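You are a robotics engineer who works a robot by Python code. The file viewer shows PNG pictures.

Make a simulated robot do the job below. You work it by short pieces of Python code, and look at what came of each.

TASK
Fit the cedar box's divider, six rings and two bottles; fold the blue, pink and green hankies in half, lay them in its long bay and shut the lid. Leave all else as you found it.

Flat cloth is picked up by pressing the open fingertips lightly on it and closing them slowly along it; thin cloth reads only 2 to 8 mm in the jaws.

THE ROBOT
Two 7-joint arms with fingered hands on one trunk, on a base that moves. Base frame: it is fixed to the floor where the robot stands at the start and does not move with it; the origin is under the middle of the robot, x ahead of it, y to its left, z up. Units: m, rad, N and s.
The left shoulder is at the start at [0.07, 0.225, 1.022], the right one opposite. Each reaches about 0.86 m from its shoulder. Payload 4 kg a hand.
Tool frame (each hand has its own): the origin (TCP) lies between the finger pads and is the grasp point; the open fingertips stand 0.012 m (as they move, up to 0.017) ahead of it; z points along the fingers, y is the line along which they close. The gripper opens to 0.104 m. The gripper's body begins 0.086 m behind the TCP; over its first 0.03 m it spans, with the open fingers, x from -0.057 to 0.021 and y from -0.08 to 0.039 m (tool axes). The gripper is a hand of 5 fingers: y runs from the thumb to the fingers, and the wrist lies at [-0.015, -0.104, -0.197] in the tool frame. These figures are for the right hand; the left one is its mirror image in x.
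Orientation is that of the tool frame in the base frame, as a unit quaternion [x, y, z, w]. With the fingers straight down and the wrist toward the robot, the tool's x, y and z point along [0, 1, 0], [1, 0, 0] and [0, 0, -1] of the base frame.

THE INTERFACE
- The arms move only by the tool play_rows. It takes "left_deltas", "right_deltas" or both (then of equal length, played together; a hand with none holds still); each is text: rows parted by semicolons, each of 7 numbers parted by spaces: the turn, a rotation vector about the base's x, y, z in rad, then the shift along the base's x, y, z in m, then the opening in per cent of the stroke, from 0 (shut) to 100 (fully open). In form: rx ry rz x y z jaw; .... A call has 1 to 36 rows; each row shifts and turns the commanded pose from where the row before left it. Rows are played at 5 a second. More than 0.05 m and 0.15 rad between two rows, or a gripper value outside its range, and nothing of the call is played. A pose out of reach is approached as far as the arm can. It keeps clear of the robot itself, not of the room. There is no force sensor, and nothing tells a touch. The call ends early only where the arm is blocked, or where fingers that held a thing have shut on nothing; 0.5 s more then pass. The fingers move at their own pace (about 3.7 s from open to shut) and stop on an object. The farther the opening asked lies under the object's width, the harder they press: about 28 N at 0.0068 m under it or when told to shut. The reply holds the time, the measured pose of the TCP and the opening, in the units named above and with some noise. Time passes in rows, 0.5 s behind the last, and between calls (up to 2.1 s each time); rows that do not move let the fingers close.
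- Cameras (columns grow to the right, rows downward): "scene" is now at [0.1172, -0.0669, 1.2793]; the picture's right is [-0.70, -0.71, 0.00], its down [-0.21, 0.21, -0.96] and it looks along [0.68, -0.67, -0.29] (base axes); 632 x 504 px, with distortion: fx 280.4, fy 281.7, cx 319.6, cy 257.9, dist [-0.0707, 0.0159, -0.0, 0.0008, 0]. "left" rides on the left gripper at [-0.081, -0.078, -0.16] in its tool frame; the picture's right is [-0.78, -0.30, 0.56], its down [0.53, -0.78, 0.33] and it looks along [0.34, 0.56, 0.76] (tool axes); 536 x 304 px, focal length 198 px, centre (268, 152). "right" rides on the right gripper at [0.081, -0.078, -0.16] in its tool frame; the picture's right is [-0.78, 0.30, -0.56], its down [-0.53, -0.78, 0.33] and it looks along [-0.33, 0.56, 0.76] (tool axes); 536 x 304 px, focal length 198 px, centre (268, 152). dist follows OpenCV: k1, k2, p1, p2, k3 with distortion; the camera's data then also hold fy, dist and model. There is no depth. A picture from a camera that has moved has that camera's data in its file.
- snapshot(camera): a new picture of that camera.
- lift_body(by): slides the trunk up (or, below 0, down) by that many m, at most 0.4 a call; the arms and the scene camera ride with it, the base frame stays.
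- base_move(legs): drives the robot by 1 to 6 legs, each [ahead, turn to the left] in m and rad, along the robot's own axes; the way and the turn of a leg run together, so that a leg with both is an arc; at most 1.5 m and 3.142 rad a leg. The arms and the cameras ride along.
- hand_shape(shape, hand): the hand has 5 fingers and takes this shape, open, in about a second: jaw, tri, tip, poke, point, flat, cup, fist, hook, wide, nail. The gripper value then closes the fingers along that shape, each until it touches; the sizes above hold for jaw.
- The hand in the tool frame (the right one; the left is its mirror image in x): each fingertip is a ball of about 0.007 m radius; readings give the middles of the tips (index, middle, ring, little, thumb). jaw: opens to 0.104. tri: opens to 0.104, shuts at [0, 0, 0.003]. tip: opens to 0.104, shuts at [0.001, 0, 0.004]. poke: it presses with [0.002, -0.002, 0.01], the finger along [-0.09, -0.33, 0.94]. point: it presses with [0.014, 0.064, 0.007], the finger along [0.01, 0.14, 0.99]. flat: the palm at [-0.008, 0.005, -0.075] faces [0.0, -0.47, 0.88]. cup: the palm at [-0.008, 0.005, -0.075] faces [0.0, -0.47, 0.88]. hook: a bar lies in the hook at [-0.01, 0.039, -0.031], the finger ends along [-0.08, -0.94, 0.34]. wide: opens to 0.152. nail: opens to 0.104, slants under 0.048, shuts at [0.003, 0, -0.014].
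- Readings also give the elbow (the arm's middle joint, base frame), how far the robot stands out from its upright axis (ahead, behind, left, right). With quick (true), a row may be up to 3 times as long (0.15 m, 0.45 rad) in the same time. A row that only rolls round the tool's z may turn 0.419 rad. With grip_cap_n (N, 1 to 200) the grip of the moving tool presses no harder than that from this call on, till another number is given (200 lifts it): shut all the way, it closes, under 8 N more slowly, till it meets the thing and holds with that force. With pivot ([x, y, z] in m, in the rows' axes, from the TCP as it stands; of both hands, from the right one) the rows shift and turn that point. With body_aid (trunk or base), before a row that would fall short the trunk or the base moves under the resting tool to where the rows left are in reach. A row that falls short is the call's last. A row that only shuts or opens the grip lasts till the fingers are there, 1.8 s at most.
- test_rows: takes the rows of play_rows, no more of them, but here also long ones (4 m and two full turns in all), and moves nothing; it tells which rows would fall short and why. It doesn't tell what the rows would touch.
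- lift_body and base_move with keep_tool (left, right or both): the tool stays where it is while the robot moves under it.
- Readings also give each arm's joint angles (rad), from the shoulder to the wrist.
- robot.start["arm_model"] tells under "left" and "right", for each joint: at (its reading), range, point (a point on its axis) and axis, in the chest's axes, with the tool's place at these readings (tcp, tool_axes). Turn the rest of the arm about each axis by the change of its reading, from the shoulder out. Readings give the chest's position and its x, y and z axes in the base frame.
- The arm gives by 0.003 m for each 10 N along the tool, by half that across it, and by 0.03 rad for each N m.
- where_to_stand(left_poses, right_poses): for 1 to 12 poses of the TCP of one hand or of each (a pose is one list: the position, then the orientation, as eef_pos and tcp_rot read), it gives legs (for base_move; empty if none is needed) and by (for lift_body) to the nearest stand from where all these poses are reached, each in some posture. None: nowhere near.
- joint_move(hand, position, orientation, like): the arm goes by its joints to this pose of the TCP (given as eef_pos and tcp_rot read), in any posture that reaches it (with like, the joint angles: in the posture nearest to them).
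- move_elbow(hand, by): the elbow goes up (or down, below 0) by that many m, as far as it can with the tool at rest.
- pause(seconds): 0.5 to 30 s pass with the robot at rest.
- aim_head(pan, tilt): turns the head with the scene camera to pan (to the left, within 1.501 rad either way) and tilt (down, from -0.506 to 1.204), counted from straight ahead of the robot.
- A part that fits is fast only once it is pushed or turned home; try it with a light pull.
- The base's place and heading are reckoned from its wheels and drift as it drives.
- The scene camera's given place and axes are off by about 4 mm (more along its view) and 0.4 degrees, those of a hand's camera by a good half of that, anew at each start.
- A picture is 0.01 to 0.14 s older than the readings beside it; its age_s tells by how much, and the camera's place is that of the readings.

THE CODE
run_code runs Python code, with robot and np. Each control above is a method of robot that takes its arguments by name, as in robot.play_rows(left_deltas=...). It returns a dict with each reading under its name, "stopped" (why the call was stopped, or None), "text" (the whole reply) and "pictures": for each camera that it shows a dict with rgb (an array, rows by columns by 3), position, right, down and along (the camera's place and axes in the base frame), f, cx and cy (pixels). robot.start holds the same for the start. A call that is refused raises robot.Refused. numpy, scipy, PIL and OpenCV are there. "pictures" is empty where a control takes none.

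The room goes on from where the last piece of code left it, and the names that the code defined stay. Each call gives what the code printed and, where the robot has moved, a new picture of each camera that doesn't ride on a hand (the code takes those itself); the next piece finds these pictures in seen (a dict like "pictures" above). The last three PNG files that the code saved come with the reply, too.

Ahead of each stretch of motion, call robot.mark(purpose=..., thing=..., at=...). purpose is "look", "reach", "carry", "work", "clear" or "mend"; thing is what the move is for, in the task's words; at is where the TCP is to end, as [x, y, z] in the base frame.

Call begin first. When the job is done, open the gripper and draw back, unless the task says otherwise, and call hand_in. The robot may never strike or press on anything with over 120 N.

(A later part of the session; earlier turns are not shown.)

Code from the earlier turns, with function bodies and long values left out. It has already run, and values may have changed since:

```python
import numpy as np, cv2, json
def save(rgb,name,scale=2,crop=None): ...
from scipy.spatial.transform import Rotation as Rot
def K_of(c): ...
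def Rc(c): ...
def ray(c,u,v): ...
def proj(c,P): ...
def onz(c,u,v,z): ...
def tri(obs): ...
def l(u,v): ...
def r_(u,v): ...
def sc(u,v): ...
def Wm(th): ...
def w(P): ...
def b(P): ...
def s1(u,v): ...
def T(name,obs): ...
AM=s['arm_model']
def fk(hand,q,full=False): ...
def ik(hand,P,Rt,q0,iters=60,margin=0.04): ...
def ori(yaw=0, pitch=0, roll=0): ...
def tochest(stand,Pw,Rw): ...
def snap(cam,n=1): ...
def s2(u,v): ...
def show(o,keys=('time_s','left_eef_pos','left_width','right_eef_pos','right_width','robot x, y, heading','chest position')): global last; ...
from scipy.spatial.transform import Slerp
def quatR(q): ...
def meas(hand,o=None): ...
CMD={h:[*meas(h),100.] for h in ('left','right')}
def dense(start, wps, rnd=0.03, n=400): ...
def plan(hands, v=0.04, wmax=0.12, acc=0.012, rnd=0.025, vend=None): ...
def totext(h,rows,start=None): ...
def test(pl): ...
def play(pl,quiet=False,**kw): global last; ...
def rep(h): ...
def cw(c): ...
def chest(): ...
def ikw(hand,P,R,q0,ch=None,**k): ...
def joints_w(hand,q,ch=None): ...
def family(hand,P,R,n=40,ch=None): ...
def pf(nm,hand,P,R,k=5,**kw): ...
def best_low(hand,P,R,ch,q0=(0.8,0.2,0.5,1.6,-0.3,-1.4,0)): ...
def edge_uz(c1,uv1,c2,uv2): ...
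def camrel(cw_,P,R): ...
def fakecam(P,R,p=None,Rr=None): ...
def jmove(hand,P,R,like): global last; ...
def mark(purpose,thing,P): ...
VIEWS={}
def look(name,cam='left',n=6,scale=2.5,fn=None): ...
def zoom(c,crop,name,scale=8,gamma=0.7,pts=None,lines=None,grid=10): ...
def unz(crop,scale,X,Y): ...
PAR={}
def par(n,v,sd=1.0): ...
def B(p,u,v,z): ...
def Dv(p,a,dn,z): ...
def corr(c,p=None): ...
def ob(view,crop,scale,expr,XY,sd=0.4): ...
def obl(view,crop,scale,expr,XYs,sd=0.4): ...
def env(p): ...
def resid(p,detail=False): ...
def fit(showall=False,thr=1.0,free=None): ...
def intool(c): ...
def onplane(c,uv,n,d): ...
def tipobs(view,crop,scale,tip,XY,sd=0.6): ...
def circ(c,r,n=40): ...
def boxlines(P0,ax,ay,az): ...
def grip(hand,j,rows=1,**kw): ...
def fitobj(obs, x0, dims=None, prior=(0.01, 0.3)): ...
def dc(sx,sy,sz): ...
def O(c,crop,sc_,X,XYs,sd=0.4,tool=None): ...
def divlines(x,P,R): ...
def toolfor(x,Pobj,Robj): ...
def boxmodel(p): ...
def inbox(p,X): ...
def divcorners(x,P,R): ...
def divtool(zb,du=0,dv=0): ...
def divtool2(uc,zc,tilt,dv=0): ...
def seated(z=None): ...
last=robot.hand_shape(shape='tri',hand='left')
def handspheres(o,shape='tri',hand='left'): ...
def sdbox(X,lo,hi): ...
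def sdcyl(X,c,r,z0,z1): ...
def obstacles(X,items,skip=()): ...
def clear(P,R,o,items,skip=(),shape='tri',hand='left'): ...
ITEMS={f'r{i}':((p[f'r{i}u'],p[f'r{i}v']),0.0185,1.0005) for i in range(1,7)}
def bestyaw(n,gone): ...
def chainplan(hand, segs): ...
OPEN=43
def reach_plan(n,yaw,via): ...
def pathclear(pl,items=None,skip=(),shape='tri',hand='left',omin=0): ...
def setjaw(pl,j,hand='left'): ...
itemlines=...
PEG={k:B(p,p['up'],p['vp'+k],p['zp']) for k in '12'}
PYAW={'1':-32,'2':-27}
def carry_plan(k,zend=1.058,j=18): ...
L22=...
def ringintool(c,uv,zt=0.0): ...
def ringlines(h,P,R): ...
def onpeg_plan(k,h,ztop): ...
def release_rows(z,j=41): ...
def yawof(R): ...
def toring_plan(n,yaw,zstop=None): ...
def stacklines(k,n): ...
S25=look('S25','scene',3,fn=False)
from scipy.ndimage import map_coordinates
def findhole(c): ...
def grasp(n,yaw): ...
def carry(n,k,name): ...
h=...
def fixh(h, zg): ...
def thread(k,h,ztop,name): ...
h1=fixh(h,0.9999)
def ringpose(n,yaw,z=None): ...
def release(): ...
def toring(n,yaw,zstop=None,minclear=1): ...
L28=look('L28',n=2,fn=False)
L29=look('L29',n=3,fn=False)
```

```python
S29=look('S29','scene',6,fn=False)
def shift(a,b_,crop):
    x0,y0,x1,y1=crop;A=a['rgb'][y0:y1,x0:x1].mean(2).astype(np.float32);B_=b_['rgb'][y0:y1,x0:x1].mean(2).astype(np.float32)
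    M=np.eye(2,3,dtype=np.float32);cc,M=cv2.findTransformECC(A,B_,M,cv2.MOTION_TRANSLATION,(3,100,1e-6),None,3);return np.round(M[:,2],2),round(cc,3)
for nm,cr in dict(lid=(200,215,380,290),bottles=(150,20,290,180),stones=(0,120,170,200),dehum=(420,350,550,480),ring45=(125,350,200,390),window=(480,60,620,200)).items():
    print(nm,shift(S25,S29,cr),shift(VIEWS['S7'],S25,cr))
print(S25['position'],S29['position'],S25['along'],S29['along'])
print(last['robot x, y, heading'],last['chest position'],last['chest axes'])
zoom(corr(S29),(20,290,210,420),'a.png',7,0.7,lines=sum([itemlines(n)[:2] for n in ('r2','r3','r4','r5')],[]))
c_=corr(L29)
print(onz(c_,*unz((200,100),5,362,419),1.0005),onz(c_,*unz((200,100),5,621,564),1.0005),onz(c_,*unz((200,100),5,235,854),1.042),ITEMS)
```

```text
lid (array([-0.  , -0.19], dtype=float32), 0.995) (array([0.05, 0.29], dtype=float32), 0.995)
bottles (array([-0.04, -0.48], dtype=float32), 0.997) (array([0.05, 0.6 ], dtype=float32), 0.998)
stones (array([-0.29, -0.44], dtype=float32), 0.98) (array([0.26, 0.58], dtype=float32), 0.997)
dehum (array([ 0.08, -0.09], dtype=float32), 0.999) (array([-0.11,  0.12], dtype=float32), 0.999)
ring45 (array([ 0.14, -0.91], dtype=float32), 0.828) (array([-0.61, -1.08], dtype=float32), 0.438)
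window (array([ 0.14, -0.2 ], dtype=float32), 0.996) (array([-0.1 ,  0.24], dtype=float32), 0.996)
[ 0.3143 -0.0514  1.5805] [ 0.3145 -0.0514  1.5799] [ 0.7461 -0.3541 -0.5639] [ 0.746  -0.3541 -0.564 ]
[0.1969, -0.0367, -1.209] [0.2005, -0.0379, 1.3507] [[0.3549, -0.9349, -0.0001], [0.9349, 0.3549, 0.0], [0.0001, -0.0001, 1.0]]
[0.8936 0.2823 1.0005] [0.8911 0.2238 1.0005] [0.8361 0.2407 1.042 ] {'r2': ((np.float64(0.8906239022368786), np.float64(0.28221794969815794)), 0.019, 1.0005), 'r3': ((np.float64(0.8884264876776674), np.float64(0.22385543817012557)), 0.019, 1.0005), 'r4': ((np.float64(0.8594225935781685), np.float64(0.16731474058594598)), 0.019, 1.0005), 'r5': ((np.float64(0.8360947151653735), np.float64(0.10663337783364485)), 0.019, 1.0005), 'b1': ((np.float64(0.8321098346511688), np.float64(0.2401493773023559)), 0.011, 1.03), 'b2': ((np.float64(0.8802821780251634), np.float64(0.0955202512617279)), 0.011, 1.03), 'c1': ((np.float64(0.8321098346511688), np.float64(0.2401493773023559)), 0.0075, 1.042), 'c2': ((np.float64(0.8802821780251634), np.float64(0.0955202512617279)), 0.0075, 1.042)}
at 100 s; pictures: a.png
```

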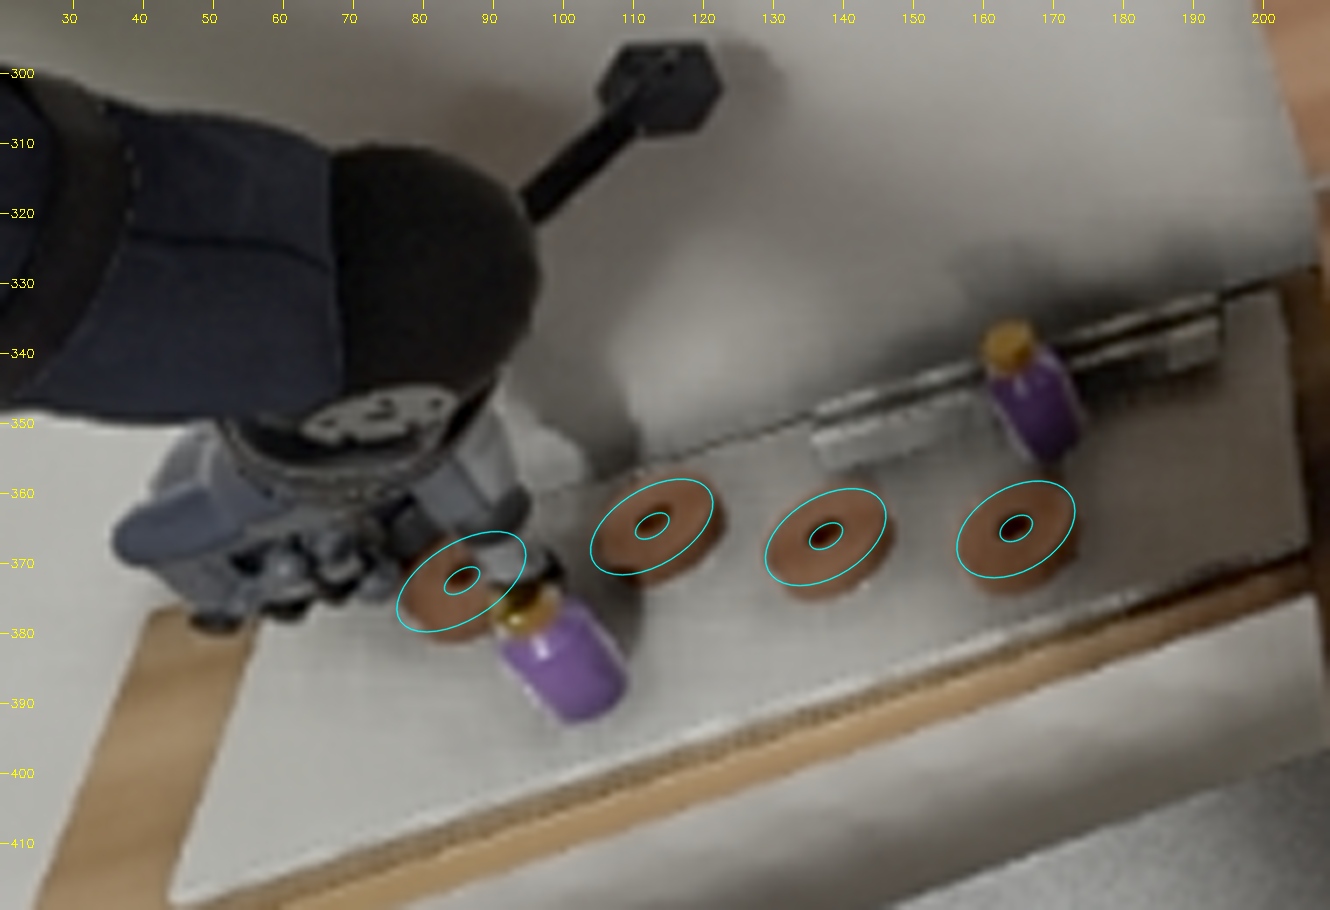

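```python
def setpos(n,P): ITEMS[n]=((float(P[0]),float(P[1])),*ITEMS[n][1:])
setpos('r2',(0.8936,0.2823));setpos('r3',(0.8911,0.2238));setpos('b1',(0.8355,0.2405));setpos('c1',(0.8355,0.2405))
setpos('r4',(0.8613,0.1673));setpos('r5',(0.8372,0.1066));setpos('b2',(0.8813,0.0955));setpos('c2',(0.8813,0.0955))
P,R=CMD['left'][0]+[0.002,-0.0007,0.0],CMD['left'][1]
play({'left':[(P,R,OPEN),(P,R,20)]},grip_cap_n=10);zg=meas('left')[0][2]
print(last['left_fingertips'])
ITEMS.pop('r2')
pl=setjaw(plan({'left':[(P+[-0.002,0,0.05],R,18),([0.855,0.27,1.085],ori(35,15),18)]},v=0.025,acc=0.007,rnd=0.012),18)
pathclear(pl,omin=0.032);o=test(pl)
mark('carry','ring',[*PEG['2'][:2],1.027]);play(pl)
pf('here','left',CMD['left'][0],CMD['left'][1],k=12,n=60)
```

```text
t=101.5 left: P [0.8918 0.2823 1.0014] err mm [-0.3  1.   1.1] rot err deg [0.  0.3 0.2] w 0.0292 elbow [0.659 0.325 1.439] q [0.276, 1.902, -1.19, 1.803, 0.904, -0.941, 2.292] chest z 1.3507
[[-0.0089, 0.0231, 0.0042], [0.0085, 0.0232, 0.0042], [0.025, -0.0065, -0.0599], [0.0363, -0.0081, -0.0661], [-0.0006, -0.0238, 0.0035]]
clearance [('wall', (7, 0)), ('c1', (11, 0)), ('b1', (12, 0)), ('r3', (14, 0))] of 10
10 rows: every row is in reach
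left fingertips at the last pose, as now bent (base frame): [[0.922, -0.008, 1.088], [0.916, 0.009, 1.088], [0.868, 0.011, 1.142], [0.863, 0.021, 1.148], [0.876, -0.013, 1.077]]
t=103.8 left: P [0.8551 0.2705 1.086 ] err mm [0.1 0.5 1. ] rot err deg [-0.1 -0.   0.1] w 0.0296 elbow [0.616 0.326 1.511] q [0.309, 2.155, -1.26, 2.196, 0.503, -1.049, 2.48] chest z 1.3506
here 54
   elbow [0.51 0.11 1.03] q [ 0.15  0.17  1.18  2.19  2.84  1.51 -2.98] margin 0.02
   elbow [0.49 0.22 1.04] q [-0.16  0.31  1.06  2.2  -0.14 -1.59  0.5 ] margin 0.32
   elbow [0.48 0.33 1.11] q [-0.55  0.53  0.98  2.2   0.07 -1.6   0.94] margin 0.32
   elbow [0.49 0.39 1.19] q [ 2.27  2.43 -2.16  2.19  0.22 -1.56  1.27] margin 0.14
   elbow [0.5  0.41 1.24] q [-1.08  0.81  1.02  2.19 -2.84  1.51 -1.68] margin 0.02
   elbow [0.51 0.42 1.27] q [ 1.93  2.28 -2.09  2.19 -2.81  1.47 -1.58] margin 0.06
   elbow [ 0.68 -0.1   1.34] q [ 1.56  0.15  1.93  2.19 -0.41 -0.85 -1.36] margin 0.32
   elbow [ 0.69 -0.07  1.41] q [1.78 0.24 2.03 2.19 2.84 0.76 1.46] margin 0.02
   elbow [0.58 0.38 1.45] q [ 0.84  2.1  -1.55  2.19  0.49 -1.19  2.19] margin 0.32
   elbow [0.63 0.29 1.53] q [ 0.08  2.2  -1.15  2.19  0.49 -0.98  2.63] margin 0.32
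   elbow [0.68 0.14 1.55] q [ 2.56  0.68  2.17  2.19 -2.84  0.76  0.15] margin 0.02
   elbow [0.67 0.19 1.55] q [-0.4   2.37 -1.    2.19 -2.76  0.82 -0.07] margin 0.1
at 104 s; pictures: scene
```

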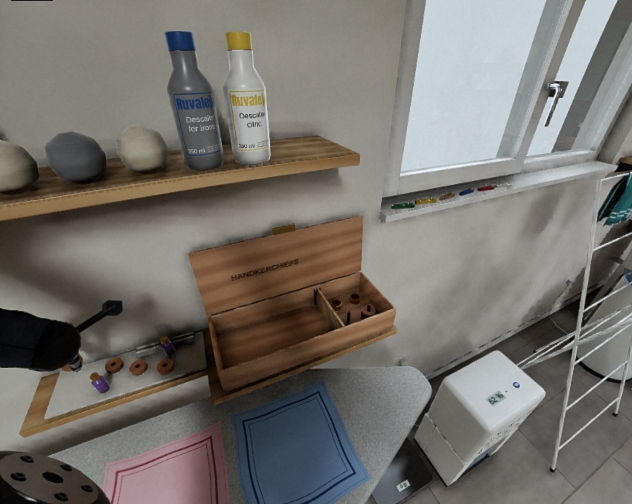

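```python
def shelfclear(pts):
    X=np.vstack([np.linspace(pts[1],pts[3],6),np.linspace(pts[3],pts[5],6)])
    return (sdbox(X,[0.775,-0.39,1.43],[0.95,0.7,1.65])-0.058).min()
def simjoint(hand,q0,q1,o=0.035,n=15,verbose=False,items=None,shape='tri'):
    c,Cm=chest();res=[];sh=[];path=[]
    for t in np.linspace(0,1,n):
        q=np.array(q0)*(1-t)+np.array(q1)*t;p_,R,pts,ax=fk(hand,q,True);P=Cm@p_+c;R=Cm@R;pts=pts@Cm.T+c
        res.append(clear(P,R,o,ITEMS if items is None else items,shape=shape,hand=hand));sh.append(shelfclear(pts));path.append(P)
        if verbose: print(np.round(P,3),np.round(R[:,2],2),np.round(pts[3],2),res[-1],round(sh[-1],3))
    path=np.array(path)
    return min(res),round(min(sh),3),np.round(path.min(0),2),np.round(path.max(0),2)
qn=last['left_joint angles']
for P,R in [([0.80,0.2,1.12],ori(10,20)),([0.78,0.05,1.12],ori(0,20)),([0.78,-0.1,1.12],ori(-15,15)),([0.78,-0.3,1.11],ori(-27,5)),([0.72,0.1,1.14],ori(0,25))]:
    q1,e,el,m=best_low('left',P,R,chest(),q0=(0.2,0.4,0.3,2.1,0.1,-1.6,0.6));print(P,np.round(q1,2),round(e,4),round(m,2),simjoint('left',qn,q1))
```

```text
[0.8, 0.2, 1.12] [-0.05  0.08  1.2   2.5   0.15 -1.56 -0.01] 0.0 0.01 ((8, 'c2'), np.float64(0.045), array([ 0.8 , -0.15,  1.06]), array([0.87, 0.27, 1.26]))
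[0.78, 0.05, 1.12] [ 0.03  0.02  0.64  2.51 -0.22 -1.59  0.13] 0.021 0.0 ((-2, 'c2'), np.float64(0.048), array([ 0.78, -0.17,  1.04]), array([0.85, 0.27, 1.21]))
[0.78, -0.1, 1.12] [ 0.21  0.    0.28  2.38 -0.32 -1.69  0.15] 0.0 0.13 ((-11, 'left'), np.float64(0.049), array([ 0.78, -0.19,  1.03]), array([0.85, 0.27, 1.17]))
[0.78, -0.3, 1.11] [ 0.59  0.01 -0.05  1.79 -0.28 -1.7   0.34] 0.0 0.31 ((-12, 'lid'), np.float64(0.051), array([ 0.78, -0.3 ,  1.03]), array([0.89, 0.27, 1.12]))
[0.72, 0.1, 1.14] [ 2.22  0.36  2.27  2.51 -0.3  -1.32 -2.59] 0.092 0.0 ((-21, 'wall'), np.float64(-0.021), array([ 0.62, -0.06,  1.09]), array([0.92, 0.54, 1.76]))
at 104 s; pictures: none, as the robot has not moved
```

```python
def simrows(hand,q0,start,rows,sub=4,wlim=0.0,mlim=0.3,Wt=None,margin=0.02):
    c,Cm=chest();q=np.array(q0,float);Q=[];lo,hi=np.array(AM[hand]['range']).T;a=start;errs=[]
    for r in rows:
        sl=Slerp([0,1],Rot.from_matrix([a[1],r[1]]))
        for t in np.arange(1,sub+1)/sub:
            P=Cm.T@(a[0]*(1-t)+r[0]*t-c);R=Cm.T@sl(t).as_matrix()
            if wlim>0:
                p_,Rr,pts,ax=fk(hand,q,True);J=np.r_[np.cross(ax,p_-pts).T,ax.T];nv=np.linalg.svd(J)[2][-1]
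                g=np.maximum(0,mlim-(q-lo))-np.maximum(0,mlim-(hi-q));q=q+wlim*nv*(nv@g)
            q,e=ik(hand,P,R,q,iters=20,margin=margin)
        Q.append(q);errs.append(e);a=r
    return np.array(Q),np.array(errs)
keep=list(CMD['left'])
q_peg=[0.853,0.159,-0.604,1.166,0.03,-1.401,0.887]
for n,yaw,zs,qobs in [('r1',25,0.03,[-0.585,0.435,1.155,2.04,0.391,-1.461,0.602]),('r2',50,None,[0.274,1.906,-1.194,1.808,0.902,-0.937,2.297])]:
    ITEMS[n]=((PAR[n+'u'],PAR[n+'v']),0.019,1.0005)
    CMD['left']=[np.array([0.775,-0.4235,1.017]),ori(-27,2),41]
    pl,P,R=toring_plan(n,yaw,zs);ITEMS.pop(n)
    print('observed',qobs)
    for wl,ml in [(0,0),(0.3,0.15),(0.3,0.3),(1.0,0.3),(0.3,0.5)]:
        Q,e=simrows('left',q_peg,CMD['left'],pl['left'],wlim=wl,mlim=ml)
        E=np.array([joints_w('left',q)[3] for q in Q])
        print(wl,ml,np.round(Q[-1],2),'err',round(e.max(),3),'min q6',round(Q[:,5].min(),2),'shelf',round(min(shelfclear(joints_w('left',q)) for q in Q),3))
CMD['left']=keep
```

```text
observed [-0.585, 0.435, 1.155, 2.04, 0.391, -1.461, 0.602]
0 0 [-0.65  0.46  1.14  2.04  0.42 -1.44  0.67] err 0.0 min q6 -1.99 shelf 0.105
0.3 0.15 [-0.68  0.47  1.13  2.04  0.43 -1.43  0.7 ] err 0.0 min q6 -1.99 shelf 0.105
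0.3 0.3 [-0.75  0.5   1.12  2.04  0.46 -1.39  0.77] err 0.0 min q6 -1.99 shelf 0.105
1.0 0.3 [-0.83  0.54  1.11  2.04  0.49 -1.36  0.84] err 0.0 min q6 -1.96 shelf 0.105
0.3 0.5 [-0.65  0.46  1.14  2.04  0.42 -1.44  0.67] err 0.0 min q6 -1.97 shelf 0.105
observed [0.274, 1.906, -1.194, 1.808, 0.902, -0.937, 2.297]
0 0 [ 0.31  1.9  -1.22  1.81  0.89 -0.95  2.3 ] err 0.0 min q6 -1.99 shelf 0.025
0.3 0.15 [ 0.34  1.9  -1.24  1.81  0.89 -0.95  2.29] err 0.0 min q6 -1.99 shelf 0.026
0.3 0.3 [ 0.39  1.89 -1.27  1.81  0.88 -0.97  2.27] err 0.0 min q6 -1.99 shelf 0.029
1.0 0.3 [ 0.61  1.88 -1.42  1.81  0.86 -1.02  2.22] err 0.0 min q6 -1.99 shelf 0.039
0.3 0.5 [ 0.47  1.88 -1.32  1.81  0.87 -0.99  2.25] err 0.0 min q6 -1.99 shelf 0.032
at 104 s; pictures: none, as the robot has not moved
```

```python
def sim(pl,hand='left',verbose=False,q0=None):
    Q,e=simrows(hand,q0 if q0 is not None else last[hand+'_joint angles'],CMD[hand],pl[hand],sub=3)
    J=[joints_w(hand,q) for q in Q];E=np.array([j[3] for j in J]);lo,hi=np.array(AM[hand]['range']).T
    M=np.minimum(Q-lo,hi-Q);i,j=np.unravel_index(M.argmin(),M.shape)
    sh=min(shelfclear(j_) for j_ in J);dq=np.abs(np.diff(Q,axis=0)).max() if len(Q)>1 else 0
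    print(f'sim {hand}: end q',np.round(Q[-1],2),'elbow',np.round(E[-1],2),f'zmax {E[:,2].max():.2f} zmin {E[:,2].min():.2f} err {e.max():.4f} margin {M.min():.2f} (j{j+1} row {i}) shelf {sh:.3f} dq {dq:.2f}')
    if verbose:
        for q,el in zip(Q,E): print(np.round(q,2),np.round(el,2))
    return Q,E,sh,e.max()
k='2';Rp=ori(PYAW[k],2);Pe=np.array([PEG[k][0],PEG[k][1],1.058])-Rp@np.array([0,0.001,0])
for y1,p1,y2,p2 in [(30,15,5,15),(35,5,15,2),(15,25,-10,20),(45,10,25,10),(0,15,-20,10)]:
    wps=[([0.83,0.15,1.095],ori(y1,p1),18),([0.80,-0.05,1.095],ori(y2,p2),18),([Pe[0],Pe[1]+0.06,1.09],Rp,18),(Pe+[0,0,0.02],Rp,18),(Pe,Rp,18)]
    pl=plan({'left':wps},v=0.035,acc=0.008,vend=0.005,rnd=0.02);print(y1,p1,y2,p2);sim(pl)
```

```text
30 15 5 15
sim left: end q [ 1.05  0.31 -0.94  1.21  0.34 -1.44  1.07] elbow [ 0.67 -0.05  1.2 ] zmax 1.51 zmin 1.19 err 0.0002 margin 0.14 (j4 row 7) shelf 0.045 dq 0.14
35 5 15 2
sim left: end q [ 1.06  0.32 -0.96  1.21  0.36 -1.44  1.09] elbow [ 0.67 -0.05  1.21] zmax 1.51 zmin 1.19 err 0.0002 margin 0.05 (j6 row 11) shelf 0.043 dq 0.18
15 25 -10 20
sim left: end q [ 1.05  0.31 -0.94  1.21  0.34 -1.44  1.07] elbow [ 0.67 -0.05  1.2 ] zmax 1.51 zmin 1.19 err 0.0002 margin 0.06 (j4 row 7) shelf 0.047 dq 0.14
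45 10 25 10
sim left: end q [ 1.33  0.41 -1.46  1.21  0.7  -1.29  1.33] elbow [ 0.7  -0.05  1.28] zmax 1.51 zmin 1.28 err 0.0002 margin 0.02 (j6 row 8) shelf 0.045 dq 0.38
0 15 -20 10
sim left: end q [ 1.01  0.28 -0.85  1.21  0.27 -1.46  1.02] elbow [ 0.66 -0.06  1.19] zmax 1.52 zmin 1.17 err 0.0002 margin 0.11 (j4 row 9) shelf 0.040 dq 0.24
at 104 s; pictures: none, as the robot has not moved
```

```python
wps=[([0.83,0.15,1.095],ori(30,15),18),([0.80,-0.05,1.095],ori(5,15),18),([Pe[0],Pe[1]+0.06,1.09],Rp,18),(Pe+[0,0,0.02],Rp,18),(Pe,Rp,18)]
pl=plan({'left':wps},v=0.035,acc=0.008,vend=0.005,rnd=0.02);o=test(pl)
def atpeg(k,name):
    c=look(name,n=4,fn=False);s_,h=findhole(c);print('hole',s_,h)
    L=[circ([PEG[kk][0],PEG[kk][1],PAR['zp']],0.0015) for kk in '12']+[circ([PEG[kk][0],PEG[kk][1],PAR['zf']],0.004) for kk in '12']
    zoom(corr(c),(230,130,340,260),'a.png',7,0.5,lines=ringlines(h,*c['tool'])+L)
    return s_,h
if pathclear(pl,omin=0.032)>5:
    play(pl);s_,h=atpeg('2','L30')
```

```text
26 rows: every row is in reach
left fingertips at the last pose, as now bent (base frame): [[0.616, -0.663, 1.056], [0.629, -0.651, 1.056], [0.62, -0.619, 1.125], [0.627, -0.61, 1.13], [0.591, -0.624, 1.056]]
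clearance [('right', (15, 25)), ('front', (18, 25)), ('peg2', (21, 25)), ('c1', (28, 0))] of 26
t=109.4 left: P [ 0.7754 -0.4224  1.0594] err mm [-0.1  1.2  1.4] rot err deg [ 0.2 -0.2  0.3] w 0.0306 elbow [ 0.664 -0.053  1.199] q [1.038, 0.307, -0.916, 1.22, 0.318, -1.456, 1.065] chest z 1.3503
hole 0.5919400813589193 [-0.0006  0.0022  0.0001]
at 109 s; pictures: scene, a.png
```

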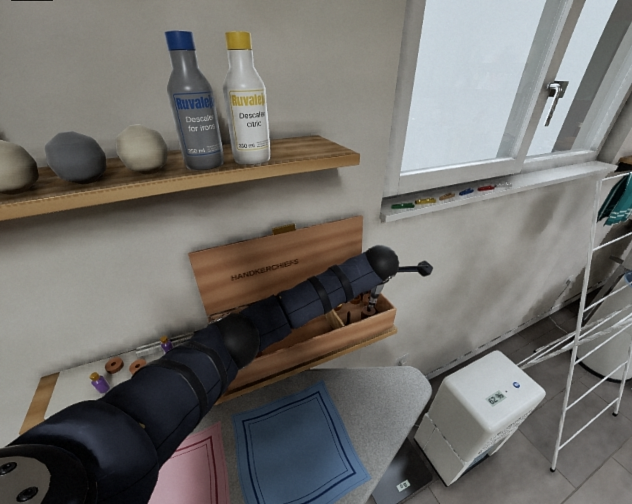

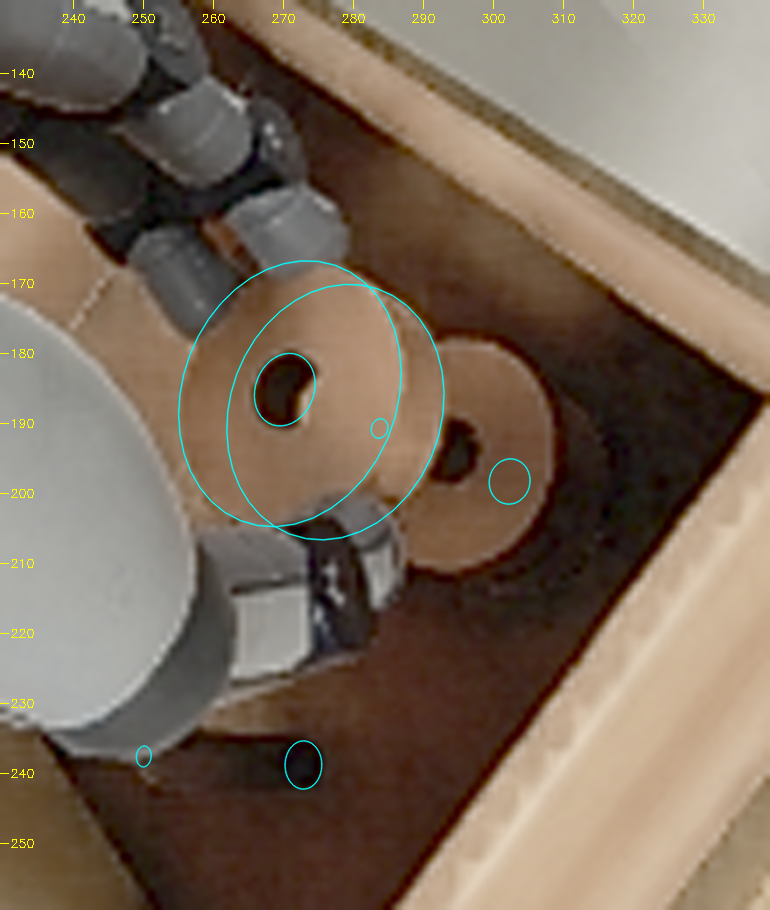

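```python
CMD['left'][0]=CMD['left'][0]+np.array([0.0001,0.001,0.0011])
h1=fixh(h,zg);print(h1)
e=thread('2',h1,1.027,'L31')
```

```text
[-0.0006  0.0022  0.0005]
t=110.9 left: P [ 0.7751 -0.4221  1.0276] err mm [0.4 0.5 0.2] rot err deg [ 0.2 -0.   0.3] w 0.0312 elbow [ 0.657 -0.051  1.187] q [0.997, 0.297, -0.927, 1.182, 0.288, -1.395, 1.082] chest z 1.3503
hole after 0.6156869259888225 [-0.0008  0.0018  0.0001]
at 111 s; pictures: scene, b.png
```

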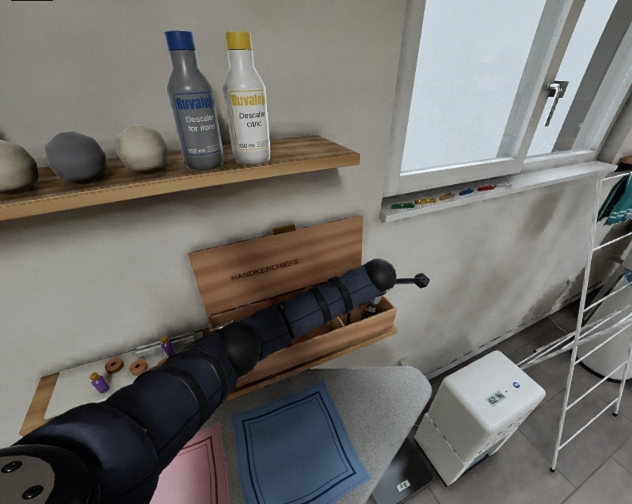

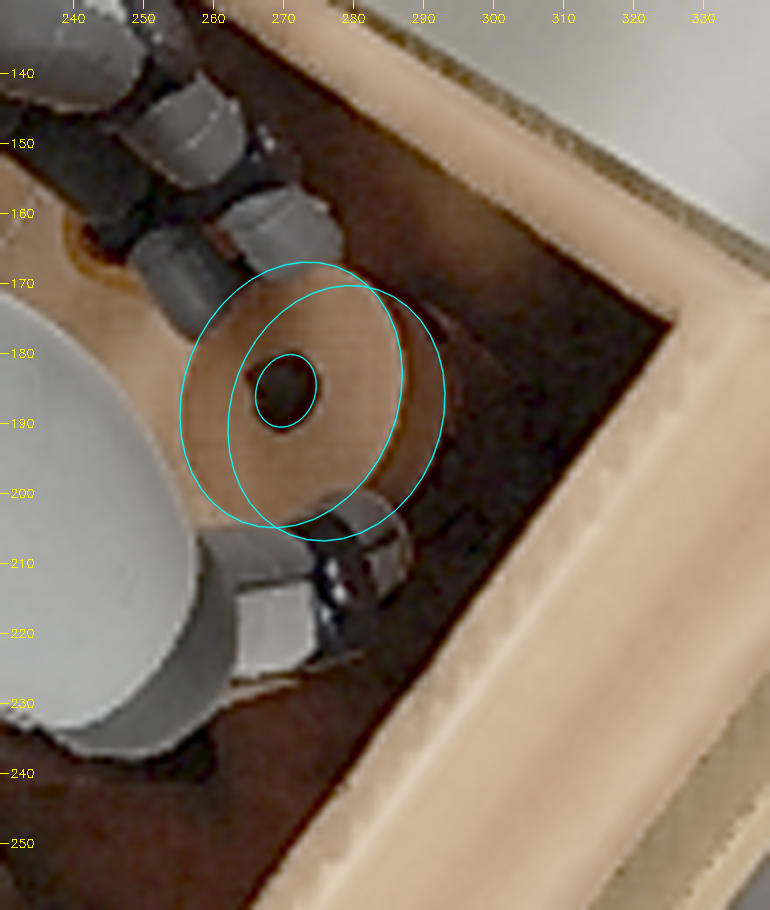

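```python
mark('clear','ring',CMD['left'][0]+[0,0,0.07]);release()
ITEMS['s2']=(tuple(PEG['2'][:2]),0.0195,1.0255)
for n,gone in [('r3',()),('r4',()),('r4',('r3',)),('r3',('r4',)),('r5',('r3','r4'))]:
    print(n,gone,[(y,*clear(*ringpose(n,y,1.001),0.044,ITEMS,skip=(n,)+gone)) for y in (-90,-80,-70,30,35,40,45,50,55,60,65)])
def toring_plan(n,yaw,zstop=None,fy=0.35,pit=18,z=1.0012):
    P0,R0_=CMD['left'][0].copy(),CMD['left'][1];P,R=ringpose(n,yaw,z);y0=yawof(R0_)
    wps=[([P0[0],P0[1],1.06],R0_,OPEN),([P0[0]+0.006,P0[1]+0.04,1.09],ori(y0,6),OPEN),([0.81,-0.06,1.09],ori(y0+(yaw-y0)*fy,pit),OPEN),(P+[-0.012,-0.015,0.078],ori(y0+(yaw-y0)*0.9,8),OPEN),(P+[0,0,0.052],R,OPEN),(P if zstop is None else P+[0,0,zstop],R,OPEN)]
    return setjaw(plan({'left':wps},v=0.045,acc=0.009,vend=0.0035,rnd=0.02),OPEN),P,R
for n,yaw in [('r4',-80),('r3',48)]:
    for fy,pit in [(0.35,18),(0.2,25),(0.5,25),(0.35,35)]:
        pl,P,R=toring_plan(n,yaw,fy=fy,pit=pit);print(n,fy,pit);sim(pl)
```

```text
r3 () [(-90, -15, 'wall'), (-80, -13, 'wall'), (-70, -14, 'wall'), (30, -3, 'wall'), (35, -1, 'wall'), (40, 0, 'wall'), (45, 2, 'wall'), (50, 5, 'wall'), (55, 4, 'wall'), (60, -6, 'wall'), (65, -17, 'wall')]
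r4 () [(-90, 5, 'b2'), (-80, 5, 'b2'), (-70, 3, 'rack'), (30, -4, 'rack'), (35, -1, 'rack'), (40, 1, 'rack'), (45, 1, 'r3'), (50, 1, 'r3'), (55, 1, 'r3'), (60, 3, 'r3'), (65, 4, 'r3')]
r4 ('r3',) [(-90, 5, 'b2'), (-80, 5, 'b2'), (-70, 3, 'rack'), (30, -4, 'rack'), (35, -1, 'rack'), (40, 1, 'rack'), (45, 4, 'rack'), (50, 7, 'rack'), (55, 7, 'r5'), (60, 6, 'r5'), (65, 5, 'r5')]
r3 ('r4',) [(-90, -15, 'wall'), (-80, -13, 'wall'), (-70, -14, 'wall'), (30, -3, 'wall'), (35, -1, 'wall'), (40, 0, 'wall'), (45, 2, 'wall'), (50, 5, 'wall'), (55, 4, 'wall'), (60, -6, 'wall'), (65, -17, 'wall')]
r5 ('r3', 'r4') [(-90, -6, 'c2'), (-80, -6, 'c2'), (-70, -4, 'c2'), (30, 4, 'b2'), (35, 8, 'b2'), (40, 12, 'b2'), (45, 15, 'b2'), (50, 17, 'b2'), (55, 20, 'b2'), (60, 22, 'b2'), (65, 13, 'lid')]
r4 0.35 18
sim left: end q [ 0.9   1.86 -1.67  1.52 -0.3   0.67  1.43] elbow [0.63 0.36 1.4 ] zmax 1.45 zmin 1.19 err 0.0002 margin 0.26 (j4 row 10) shelf 0.045 dq 0.29
r4 0.2 25
sim left: end q [ 1.5   1.92 -2.03  1.52 -0.71  0.77  1.7 ] elbow [0.61 0.38 1.35] zmax 1.46 zmin 1.18 err 0.0002 margin 0.19 (j4 row 10) shelf 0.045 dq 0.45
r4 0.5 25
sim left: end q [ 1.49  1.91 -2.02  1.52 -0.7   0.77  1.7 ] elbow [0.61 0.38 1.35] zmax 1.43 zmin 1.19 err 0.0002 margin 0.28 (j4 row 9) shelf 0.048 dq 0.46
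r4 0.35 35
sim left: end q [-0.72  2.16 -0.88  1.86 -1.54 -0.8   2.98] elbow [0.72 0.19 1.47] zmax 1.53 zmin 1.18 err 0.0900 margin 0.02 (j7 row 13) shelf -0.008 dq 0.80
r3 0.35 18
sim left: end q [ 0.22  1.83 -1.01  1.86  0.89 -1.1   2.3 ] elbow [0.67 0.32 1.42] zmax 1.47 zmin 1.18 err 0.0002 margin 0.19 (j4 row 11) shelf 0.026 dq 0.17
r3 0.2 25
sim left: end q [ 0.27  1.82 -1.05  1.86  0.88 -1.11  2.29] elbow [0.67 0.32 1.42] zmax 1.47 zmin 1.18 err 0.0002 margin 0.14 (j4 row 11) shelf 0.029 dq 0.17
r3 0.5 25
sim left: end q [ 0.47  1.8  -1.2   1.86  0.86 -1.15  2.25] elbow [0.66 0.33 1.4 ] zmax 1.45 zmin 1.18 err 0.0008 margin 0.02 (j6 row 10) shelf 0.040 dq 0.23
r3 0.35 35
sim left: end q [ 0.27  1.82 -1.05  1.86  0.88 -1.11  2.29] elbow [0.67 0.32 1.42] zmax 1.47 zmin 1.18 err 0.0002 margin 0.17 (j4 row 12) shelf 0.029 dq 0.19
at 112 s; pictures: scene
```

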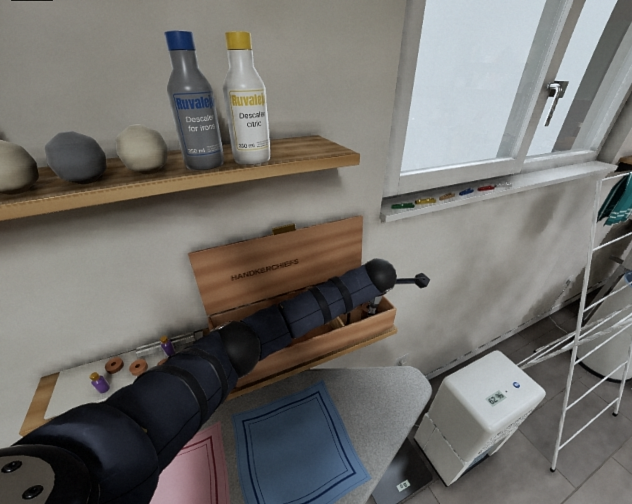

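```python
def swivel(hand,q,P,R,zt):
    c,Cm=chest();q=np.array(q,float)
    for i in range(200):
        p_,Rr,pts,ax=fk(hand,q,True);J=np.r_[np.cross(ax,p_-pts).T,ax.T];nv=np.linalg.svd(J)[2][-1]
        z0=joints_w(hand,q)[3][2];dz=(joints_w(hand,q+0.01*nv)[3][2]-z0)/0.01
        if abs(zt-z0)<0.002 or abs(dz)<0.01:break
        q,e=ikw(hand,P,R,q+nv*np.clip((zt-z0)/dz,-0.03,0.03),margin=0.02)
    return q
for zt in (1.15,1.13,1.115):
    q0=swivel('left',last['left_joint angles'],CMD['left'][0],CMD['left'][1],zt);print(zt,np.round(q0,2),np.round(joints_w('left',q0)[3],3))
    for fy,pit in [(0.35,18),(0.5,25)]:
        pl,P,R=toring_plan('r3',52,fy=fy,pit=pit);sim(pl,q0=q0)
```

```text
1.15 [ 0.87  0.17 -0.61  1.18  0.05 -1.42  0.89] [ 0.618 -0.063  1.151]
sim left: end q [-0.34  0.71  0.65  1.84  0.11 -1.77  1.33] elbow [0.55 0.3  1.12] zmax 1.16 zmin 1.11 err 0.0002 margin 0.12 (j6 row 19) shelf 0.113 dq 0.16
sim left: end q [-0.34  0.71  0.65  1.84  0.11 -1.77  1.33] elbow [0.55 0.3  1.12] zmax 1.16 zmin 1.11 err 0.0002 margin 0.02 (j6 row 11) shelf 0.114 dq 0.19
1.13 [ 0.79  0.02 -0.35  1.18 -0.17 -1.41  0.71] [ 0.577 -0.08   1.132]
sim left: end q [-0.07  0.45  0.79  1.84 -0.22 -1.75  0.97] elbow [0.54 0.21 1.06] zmax 1.14 zmin 1.05 err 0.0002 margin 0.13 (j6 row 19) shelf 0.113 dq 0.16
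sim left: end q [-0.08  0.46  0.78  1.84 -0.2  -1.75  0.98] elbow [0.54 0.22 1.06] zmax 1.14 zmin 1.05 err 0.0002 margin 0.12 (j6 row 19) shelf 0.114 dq 0.16
1.115 [ 0.76 -0.08 -0.18  1.18 -0.32 -1.38  0.6 ] [ 0.549 -0.095  1.126]
sim left: end q [ 0.08  0.33  0.88  1.84 -0.38 -1.69  0.78] elbow [0.54 0.16 1.04] zmax 1.13 zmin 1.03 err 0.0002 margin 0.18 (j6 row 19) shelf 0.113 dq 0.16
sim left: end q [ 0.06  0.34  0.87  1.84 -0.36 -1.7   0.8 ] elbow [0.54 0.17 1.05] zmax 1.13 zmin 1.03 err 0.0002 margin 0.18 (j6 row 19) shelf 0.114 dq 0.16
at 112 s; pictures: none, as the robot has not moved
```

```python
def toring(n,yaw,zstop=None,minclear=1,**kw):
    pl,P,R=toring_plan(n,yaw,zstop,**kw);o=robot.test_rows(left_deltas=totext('left',pl['left'][:36]))
    print(o['text'][:60])
    if 'every row is in reach' not in o['text']: raise Exception('reach')
    Q,E,sh,er=sim(pl)
    if sh<0.06 or er>0.002: raise Exception('elbow')
    keep=list(CMD['left']);CMD['left']=list(pl['left'][3]);d=pathclear({'left':pl['left'][4:]},skip=(n,));CMD['left']=keep
    if d<minclear: raise Exception('tight')
    mark('reach','ring',P);play(pl)
L32=look('L32',n=2,fn=False);zoom(corr(L32),(220,120,360,270),'a.png',5,0.45,lines=stacklines('2',3))
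mark('reach','ring',ringpose('r3',52)[0])
last=robot.move_elbow(hand='left',by=-0.055);rep('left')
toring('r3',52)
L33=look('L33',n=3,fn=False);zoom(corr(L33),(200,100,420,300),'b.png',5,0.55,lines=itemlines('r3')+itemlines('r4')+itemlines('r5'))
```

```text
t=113.6 left: P [ 0.7744 -0.4225  1.0273] err mm [-0.3  0.2 -0.1] rot err deg [ 0.2 -0.   0.3] w 0.0418 elbow [ 0.59  -0.074  1.136] q [0.812, 0.07, -0.431, 1.182, -0.108, -1.422, 0.77] chest z 1.35
every row is in reach
left fingertips at the last pose, as n
sim left: end q [-0.15  0.52  0.75  1.84 -0.12 -1.76  1.07] elbow [0.54 0.24 1.07] zmax 1.14 zmin 1.07 err 0.0002 margin 0.11 (j6 row 19) shelf 0.113 dq 0.16
clearance [('r4', (5, 21)), ('wall', (5, 18)), ('c1', (6, 21)), ('b1', (10, 21))] of 22
t=119.1 left: P [0.89   0.224  1.0013] err mm [-0.5  0.4  0.1] rot err deg [ 0.2 -0.   0.1] w 0.0438 elbow [0.543 0.249 1.076] q [-0.166, 0.536, 0.735, 1.84, -0.106, -1.766, 1.094] chest z 1.3511
at 119 s; pictures: scene, a.png, b.png
```

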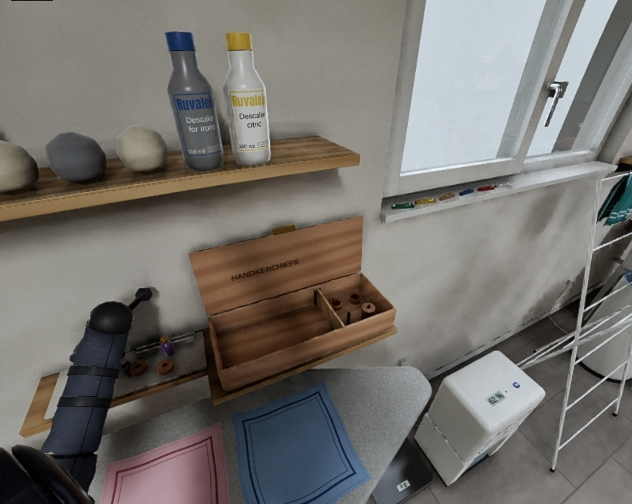

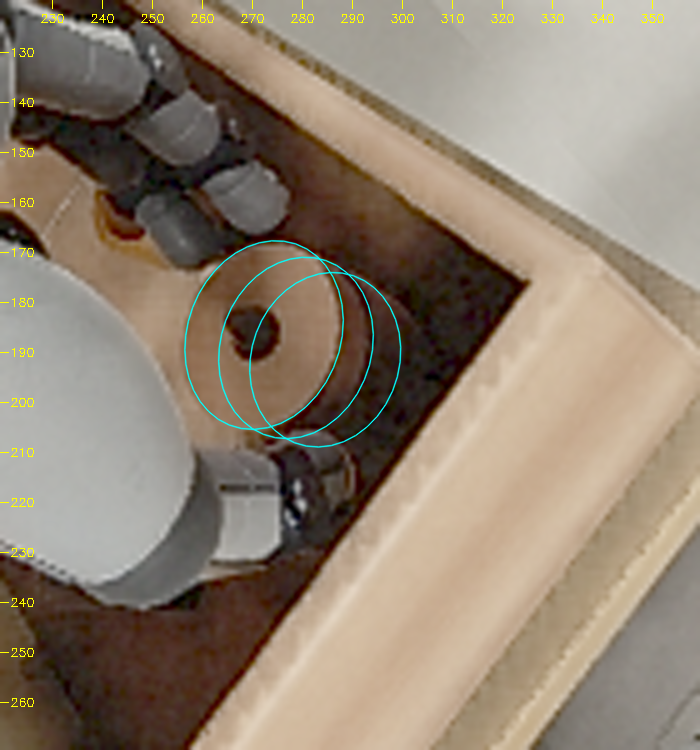

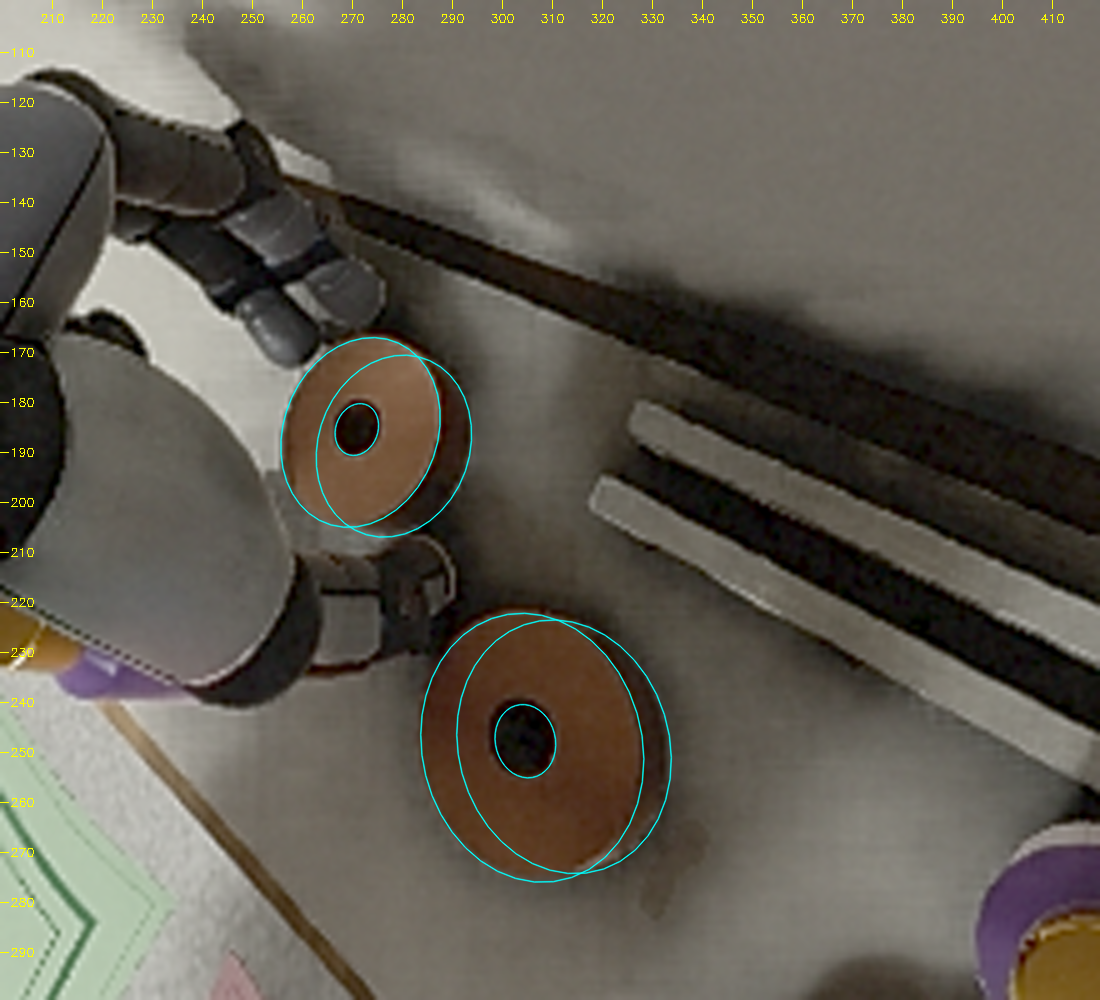

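```python
def carry_plan(k,zend=1.058,j=18,fy=0.35,pit=18):
    P0,R0_=CMD['left'][0].copy(),CMD['left'][1];R=ori(PYAW[k],2);y0=yawof(R0_);y1=PYAW[k]
    Pe=np.array([PEG[k][0],PEG[k][1],zend])-R@np.array([0,0.002,0])
    wps=[(P0+[0,0,0.05],R0_,j),(P0+[-0.012,-0.015,0.078],ori(y1+(y0-y1)*0.9,8),j),([0.81,-0.06,1.09],ori(y1+(y0-y1)*fy,pit),j),([Pe[0]+0.003,Pe[1]+0.05,1.09],ori(y1,4),j),(Pe+[0,0,0.02],R,j),(Pe,R,j)]
    return setjaw(plan({'left':wps},v=0.042,acc=0.008,vend=0.005,rnd=0.02),j),Pe,R
def grasp_here():
    P,R=CMD['left'][0],CMD['left'][1]
    play({'left':[(P,R,20)]},grip_cap_n=10);print(last['left_fingertips'])
    if not 0.024<last['left_width']<0.037: raise Exception('grip')
    return meas('left')[0][2]
def carry(n,k,name):
    ITEMS.pop(n,None)
    pl,Pe,R=carry_plan(k);Q,E,sh,er=sim(pl)
    if sh<0.06 or er>0.002: raise Exception('elbow')
    if pathclear(pl,omin=0.032)<1: raise Exception('tight')
    mark('carry','ring',[Pe[0],Pe[1],1.02]);play(pl)
    return atpeg(k,name)
zg=grasp_here()
s_,h=carry('r3','1','L34')
```

```text
t=120.2 left: P [0.89   0.224  1.0015] err mm [-0.5  0.4  0.3] rot err deg [ 0.1 -0.1  0. ] w 0.0326 elbow [0.543 0.249 1.075] q [-0.166, 0.536, 0.735, 1.841, -0.106, -1.766, 1.094] chest z 1.3511
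[[-0.0093, 0.0243, 0.0038], [0.0094, 0.0218, 0.0027], [0.0256, -0.0066, -0.0608], [0.0359, -0.0082, -0.0668], [0.0002, -0.0234, 0.0027]]
sim left: end q [ 0.7   0.24 -0.41  1.52  0.05 -1.56  0.66] elbow [ 0.62 -0.02  1.12] zmax 1.12 zmin 1.08 err 0.0002 margin 0.12 (j6 row 3) shelf 0.113 dq 0.12
clearance [('c1', (8, 0)), ('wall', (8, 0)), ('r4', (11, 0)), ('b1', (14, 0))] of 23
t=125.3 left: P [ 0.7755 -0.3587  1.0585] err mm [0.1 0.4 0.6] rot err deg [ 0.1 -0.4  0.2] w 0.0314 elbow [ 0.615 -0.017  1.117] q [0.702, 0.237, -0.414, 1.525, 0.037, -1.557, 0.668] chest z 1.3513
hole 0.48205075287179044 [-0.0014  0.0026  0.0001]
at 125 s; pictures: scene, a.png
```

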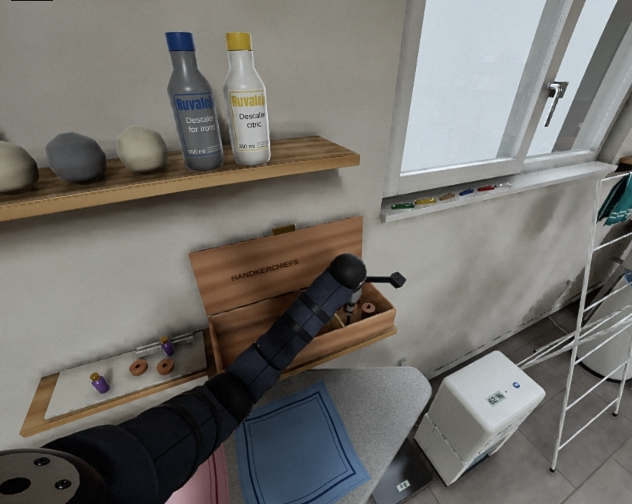

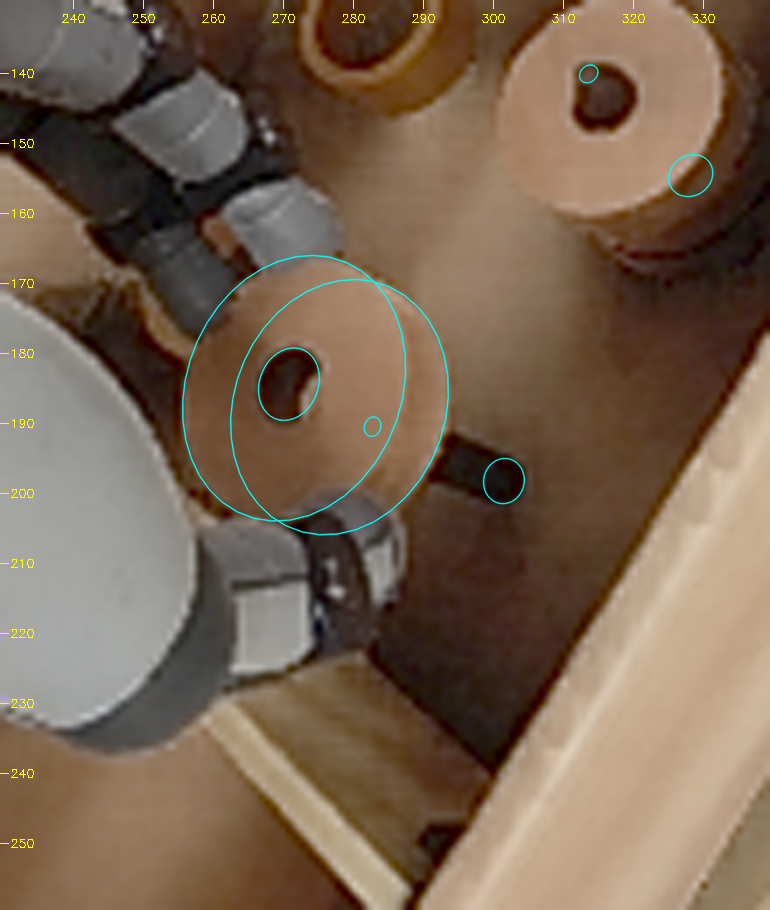

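```python
h1=fixh(h,zg);print(h1)
pl=onpeg_plan('1',h1,1.018);pathclear(pl,omin=0.042,skip=('peg1',))
e=thread('1',h1,1.018,'L35')
```

```text
[-0.0013  0.0027  0.0006]
clearance [('front', (0, 6)), ('divider', (4, 6)), ('s2', (21, 5)), ('sock1', (21, 6))] of 7
t=127.2 left: P [ 0.7756 -0.3572  1.0189] err mm [0.1 0.6 0.4] rot err deg [ 0.1 -0.4  0.2] w 0.0314 elbow [ 0.606 -0.006  1.104] q [0.642, 0.237, -0.421, 1.484, 0.014, -1.464, 0.689] chest z 1.3513
hole after 0.43526739490092 [-0.0016  0.0022  0.0001]
at 127 s; pictures: scene, b.png
```

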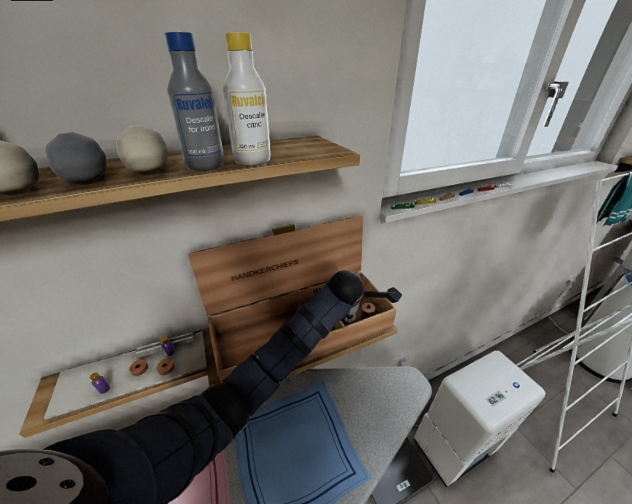

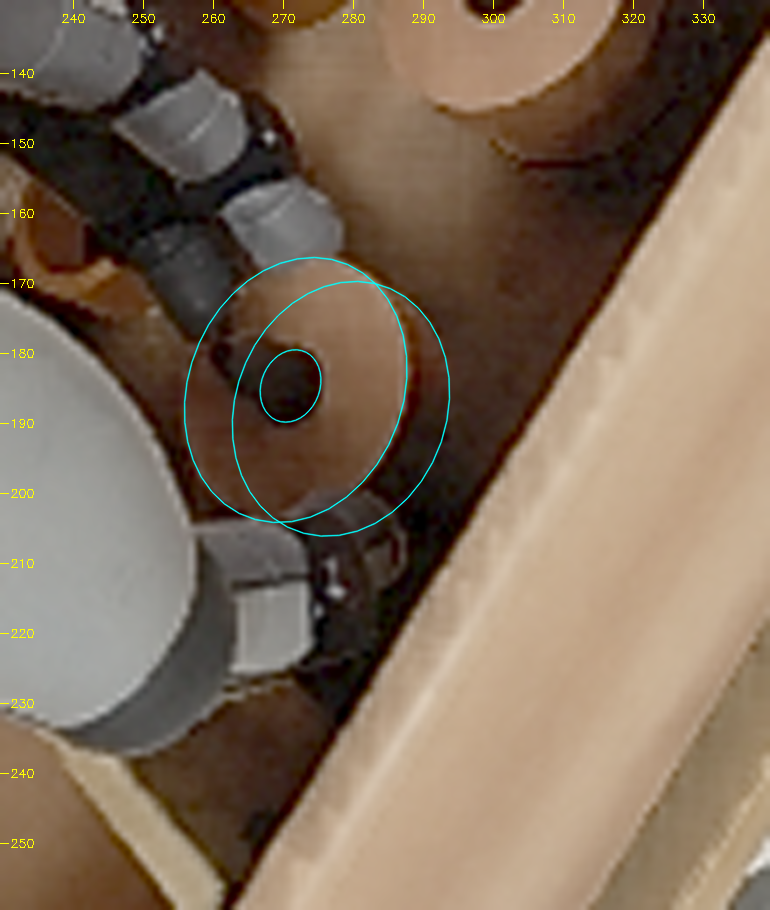

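```python
mark('clear','ring',CMD['left'][0]+[0,0,0.07]);release()
L36=look('L36',n=2,fn=False);zoom(corr(L36),(220,120,360,270),'a.png',5,0.45,lines=stacklines('1',1))
toring('r4',52)
L37=look('L37',n=3,fn=False);zoom(corr(L37),(200,100,420,300),'b.png',5,0.55,lines=itemlines('r4')+itemlines('r5'))
```

```text
every row is in reach
left fingertips at the last pose, as n
sim left: end q [-0.04  0.37  0.66  1.95 -0.32 -1.85  1.03] elbow [0.53 0.19 1.05] zmax 1.11 zmin 1.05 err 0.0002 margin 0.02 (j6 row 15) shelf 0.116 dq 0.14
clearance [('r5', (7, 20)), ('rack', (8, 19)), ('left', (18, 7)), ('b1', (21, 20))] of 21
t=134.1 left: P [0.8608 0.1671 1.002 ] err mm [ 0.  -0.   0.8] rot err deg [ 0.2 -0.   0.2] w 0.0438 elbow [0.531 0.204 1.052] q [-0.065, 0.41, 0.635, 1.951, -0.274, -1.868, 1.08] chest z 1.3506
at 134 s; pictures: scene, a.png, b.png
```

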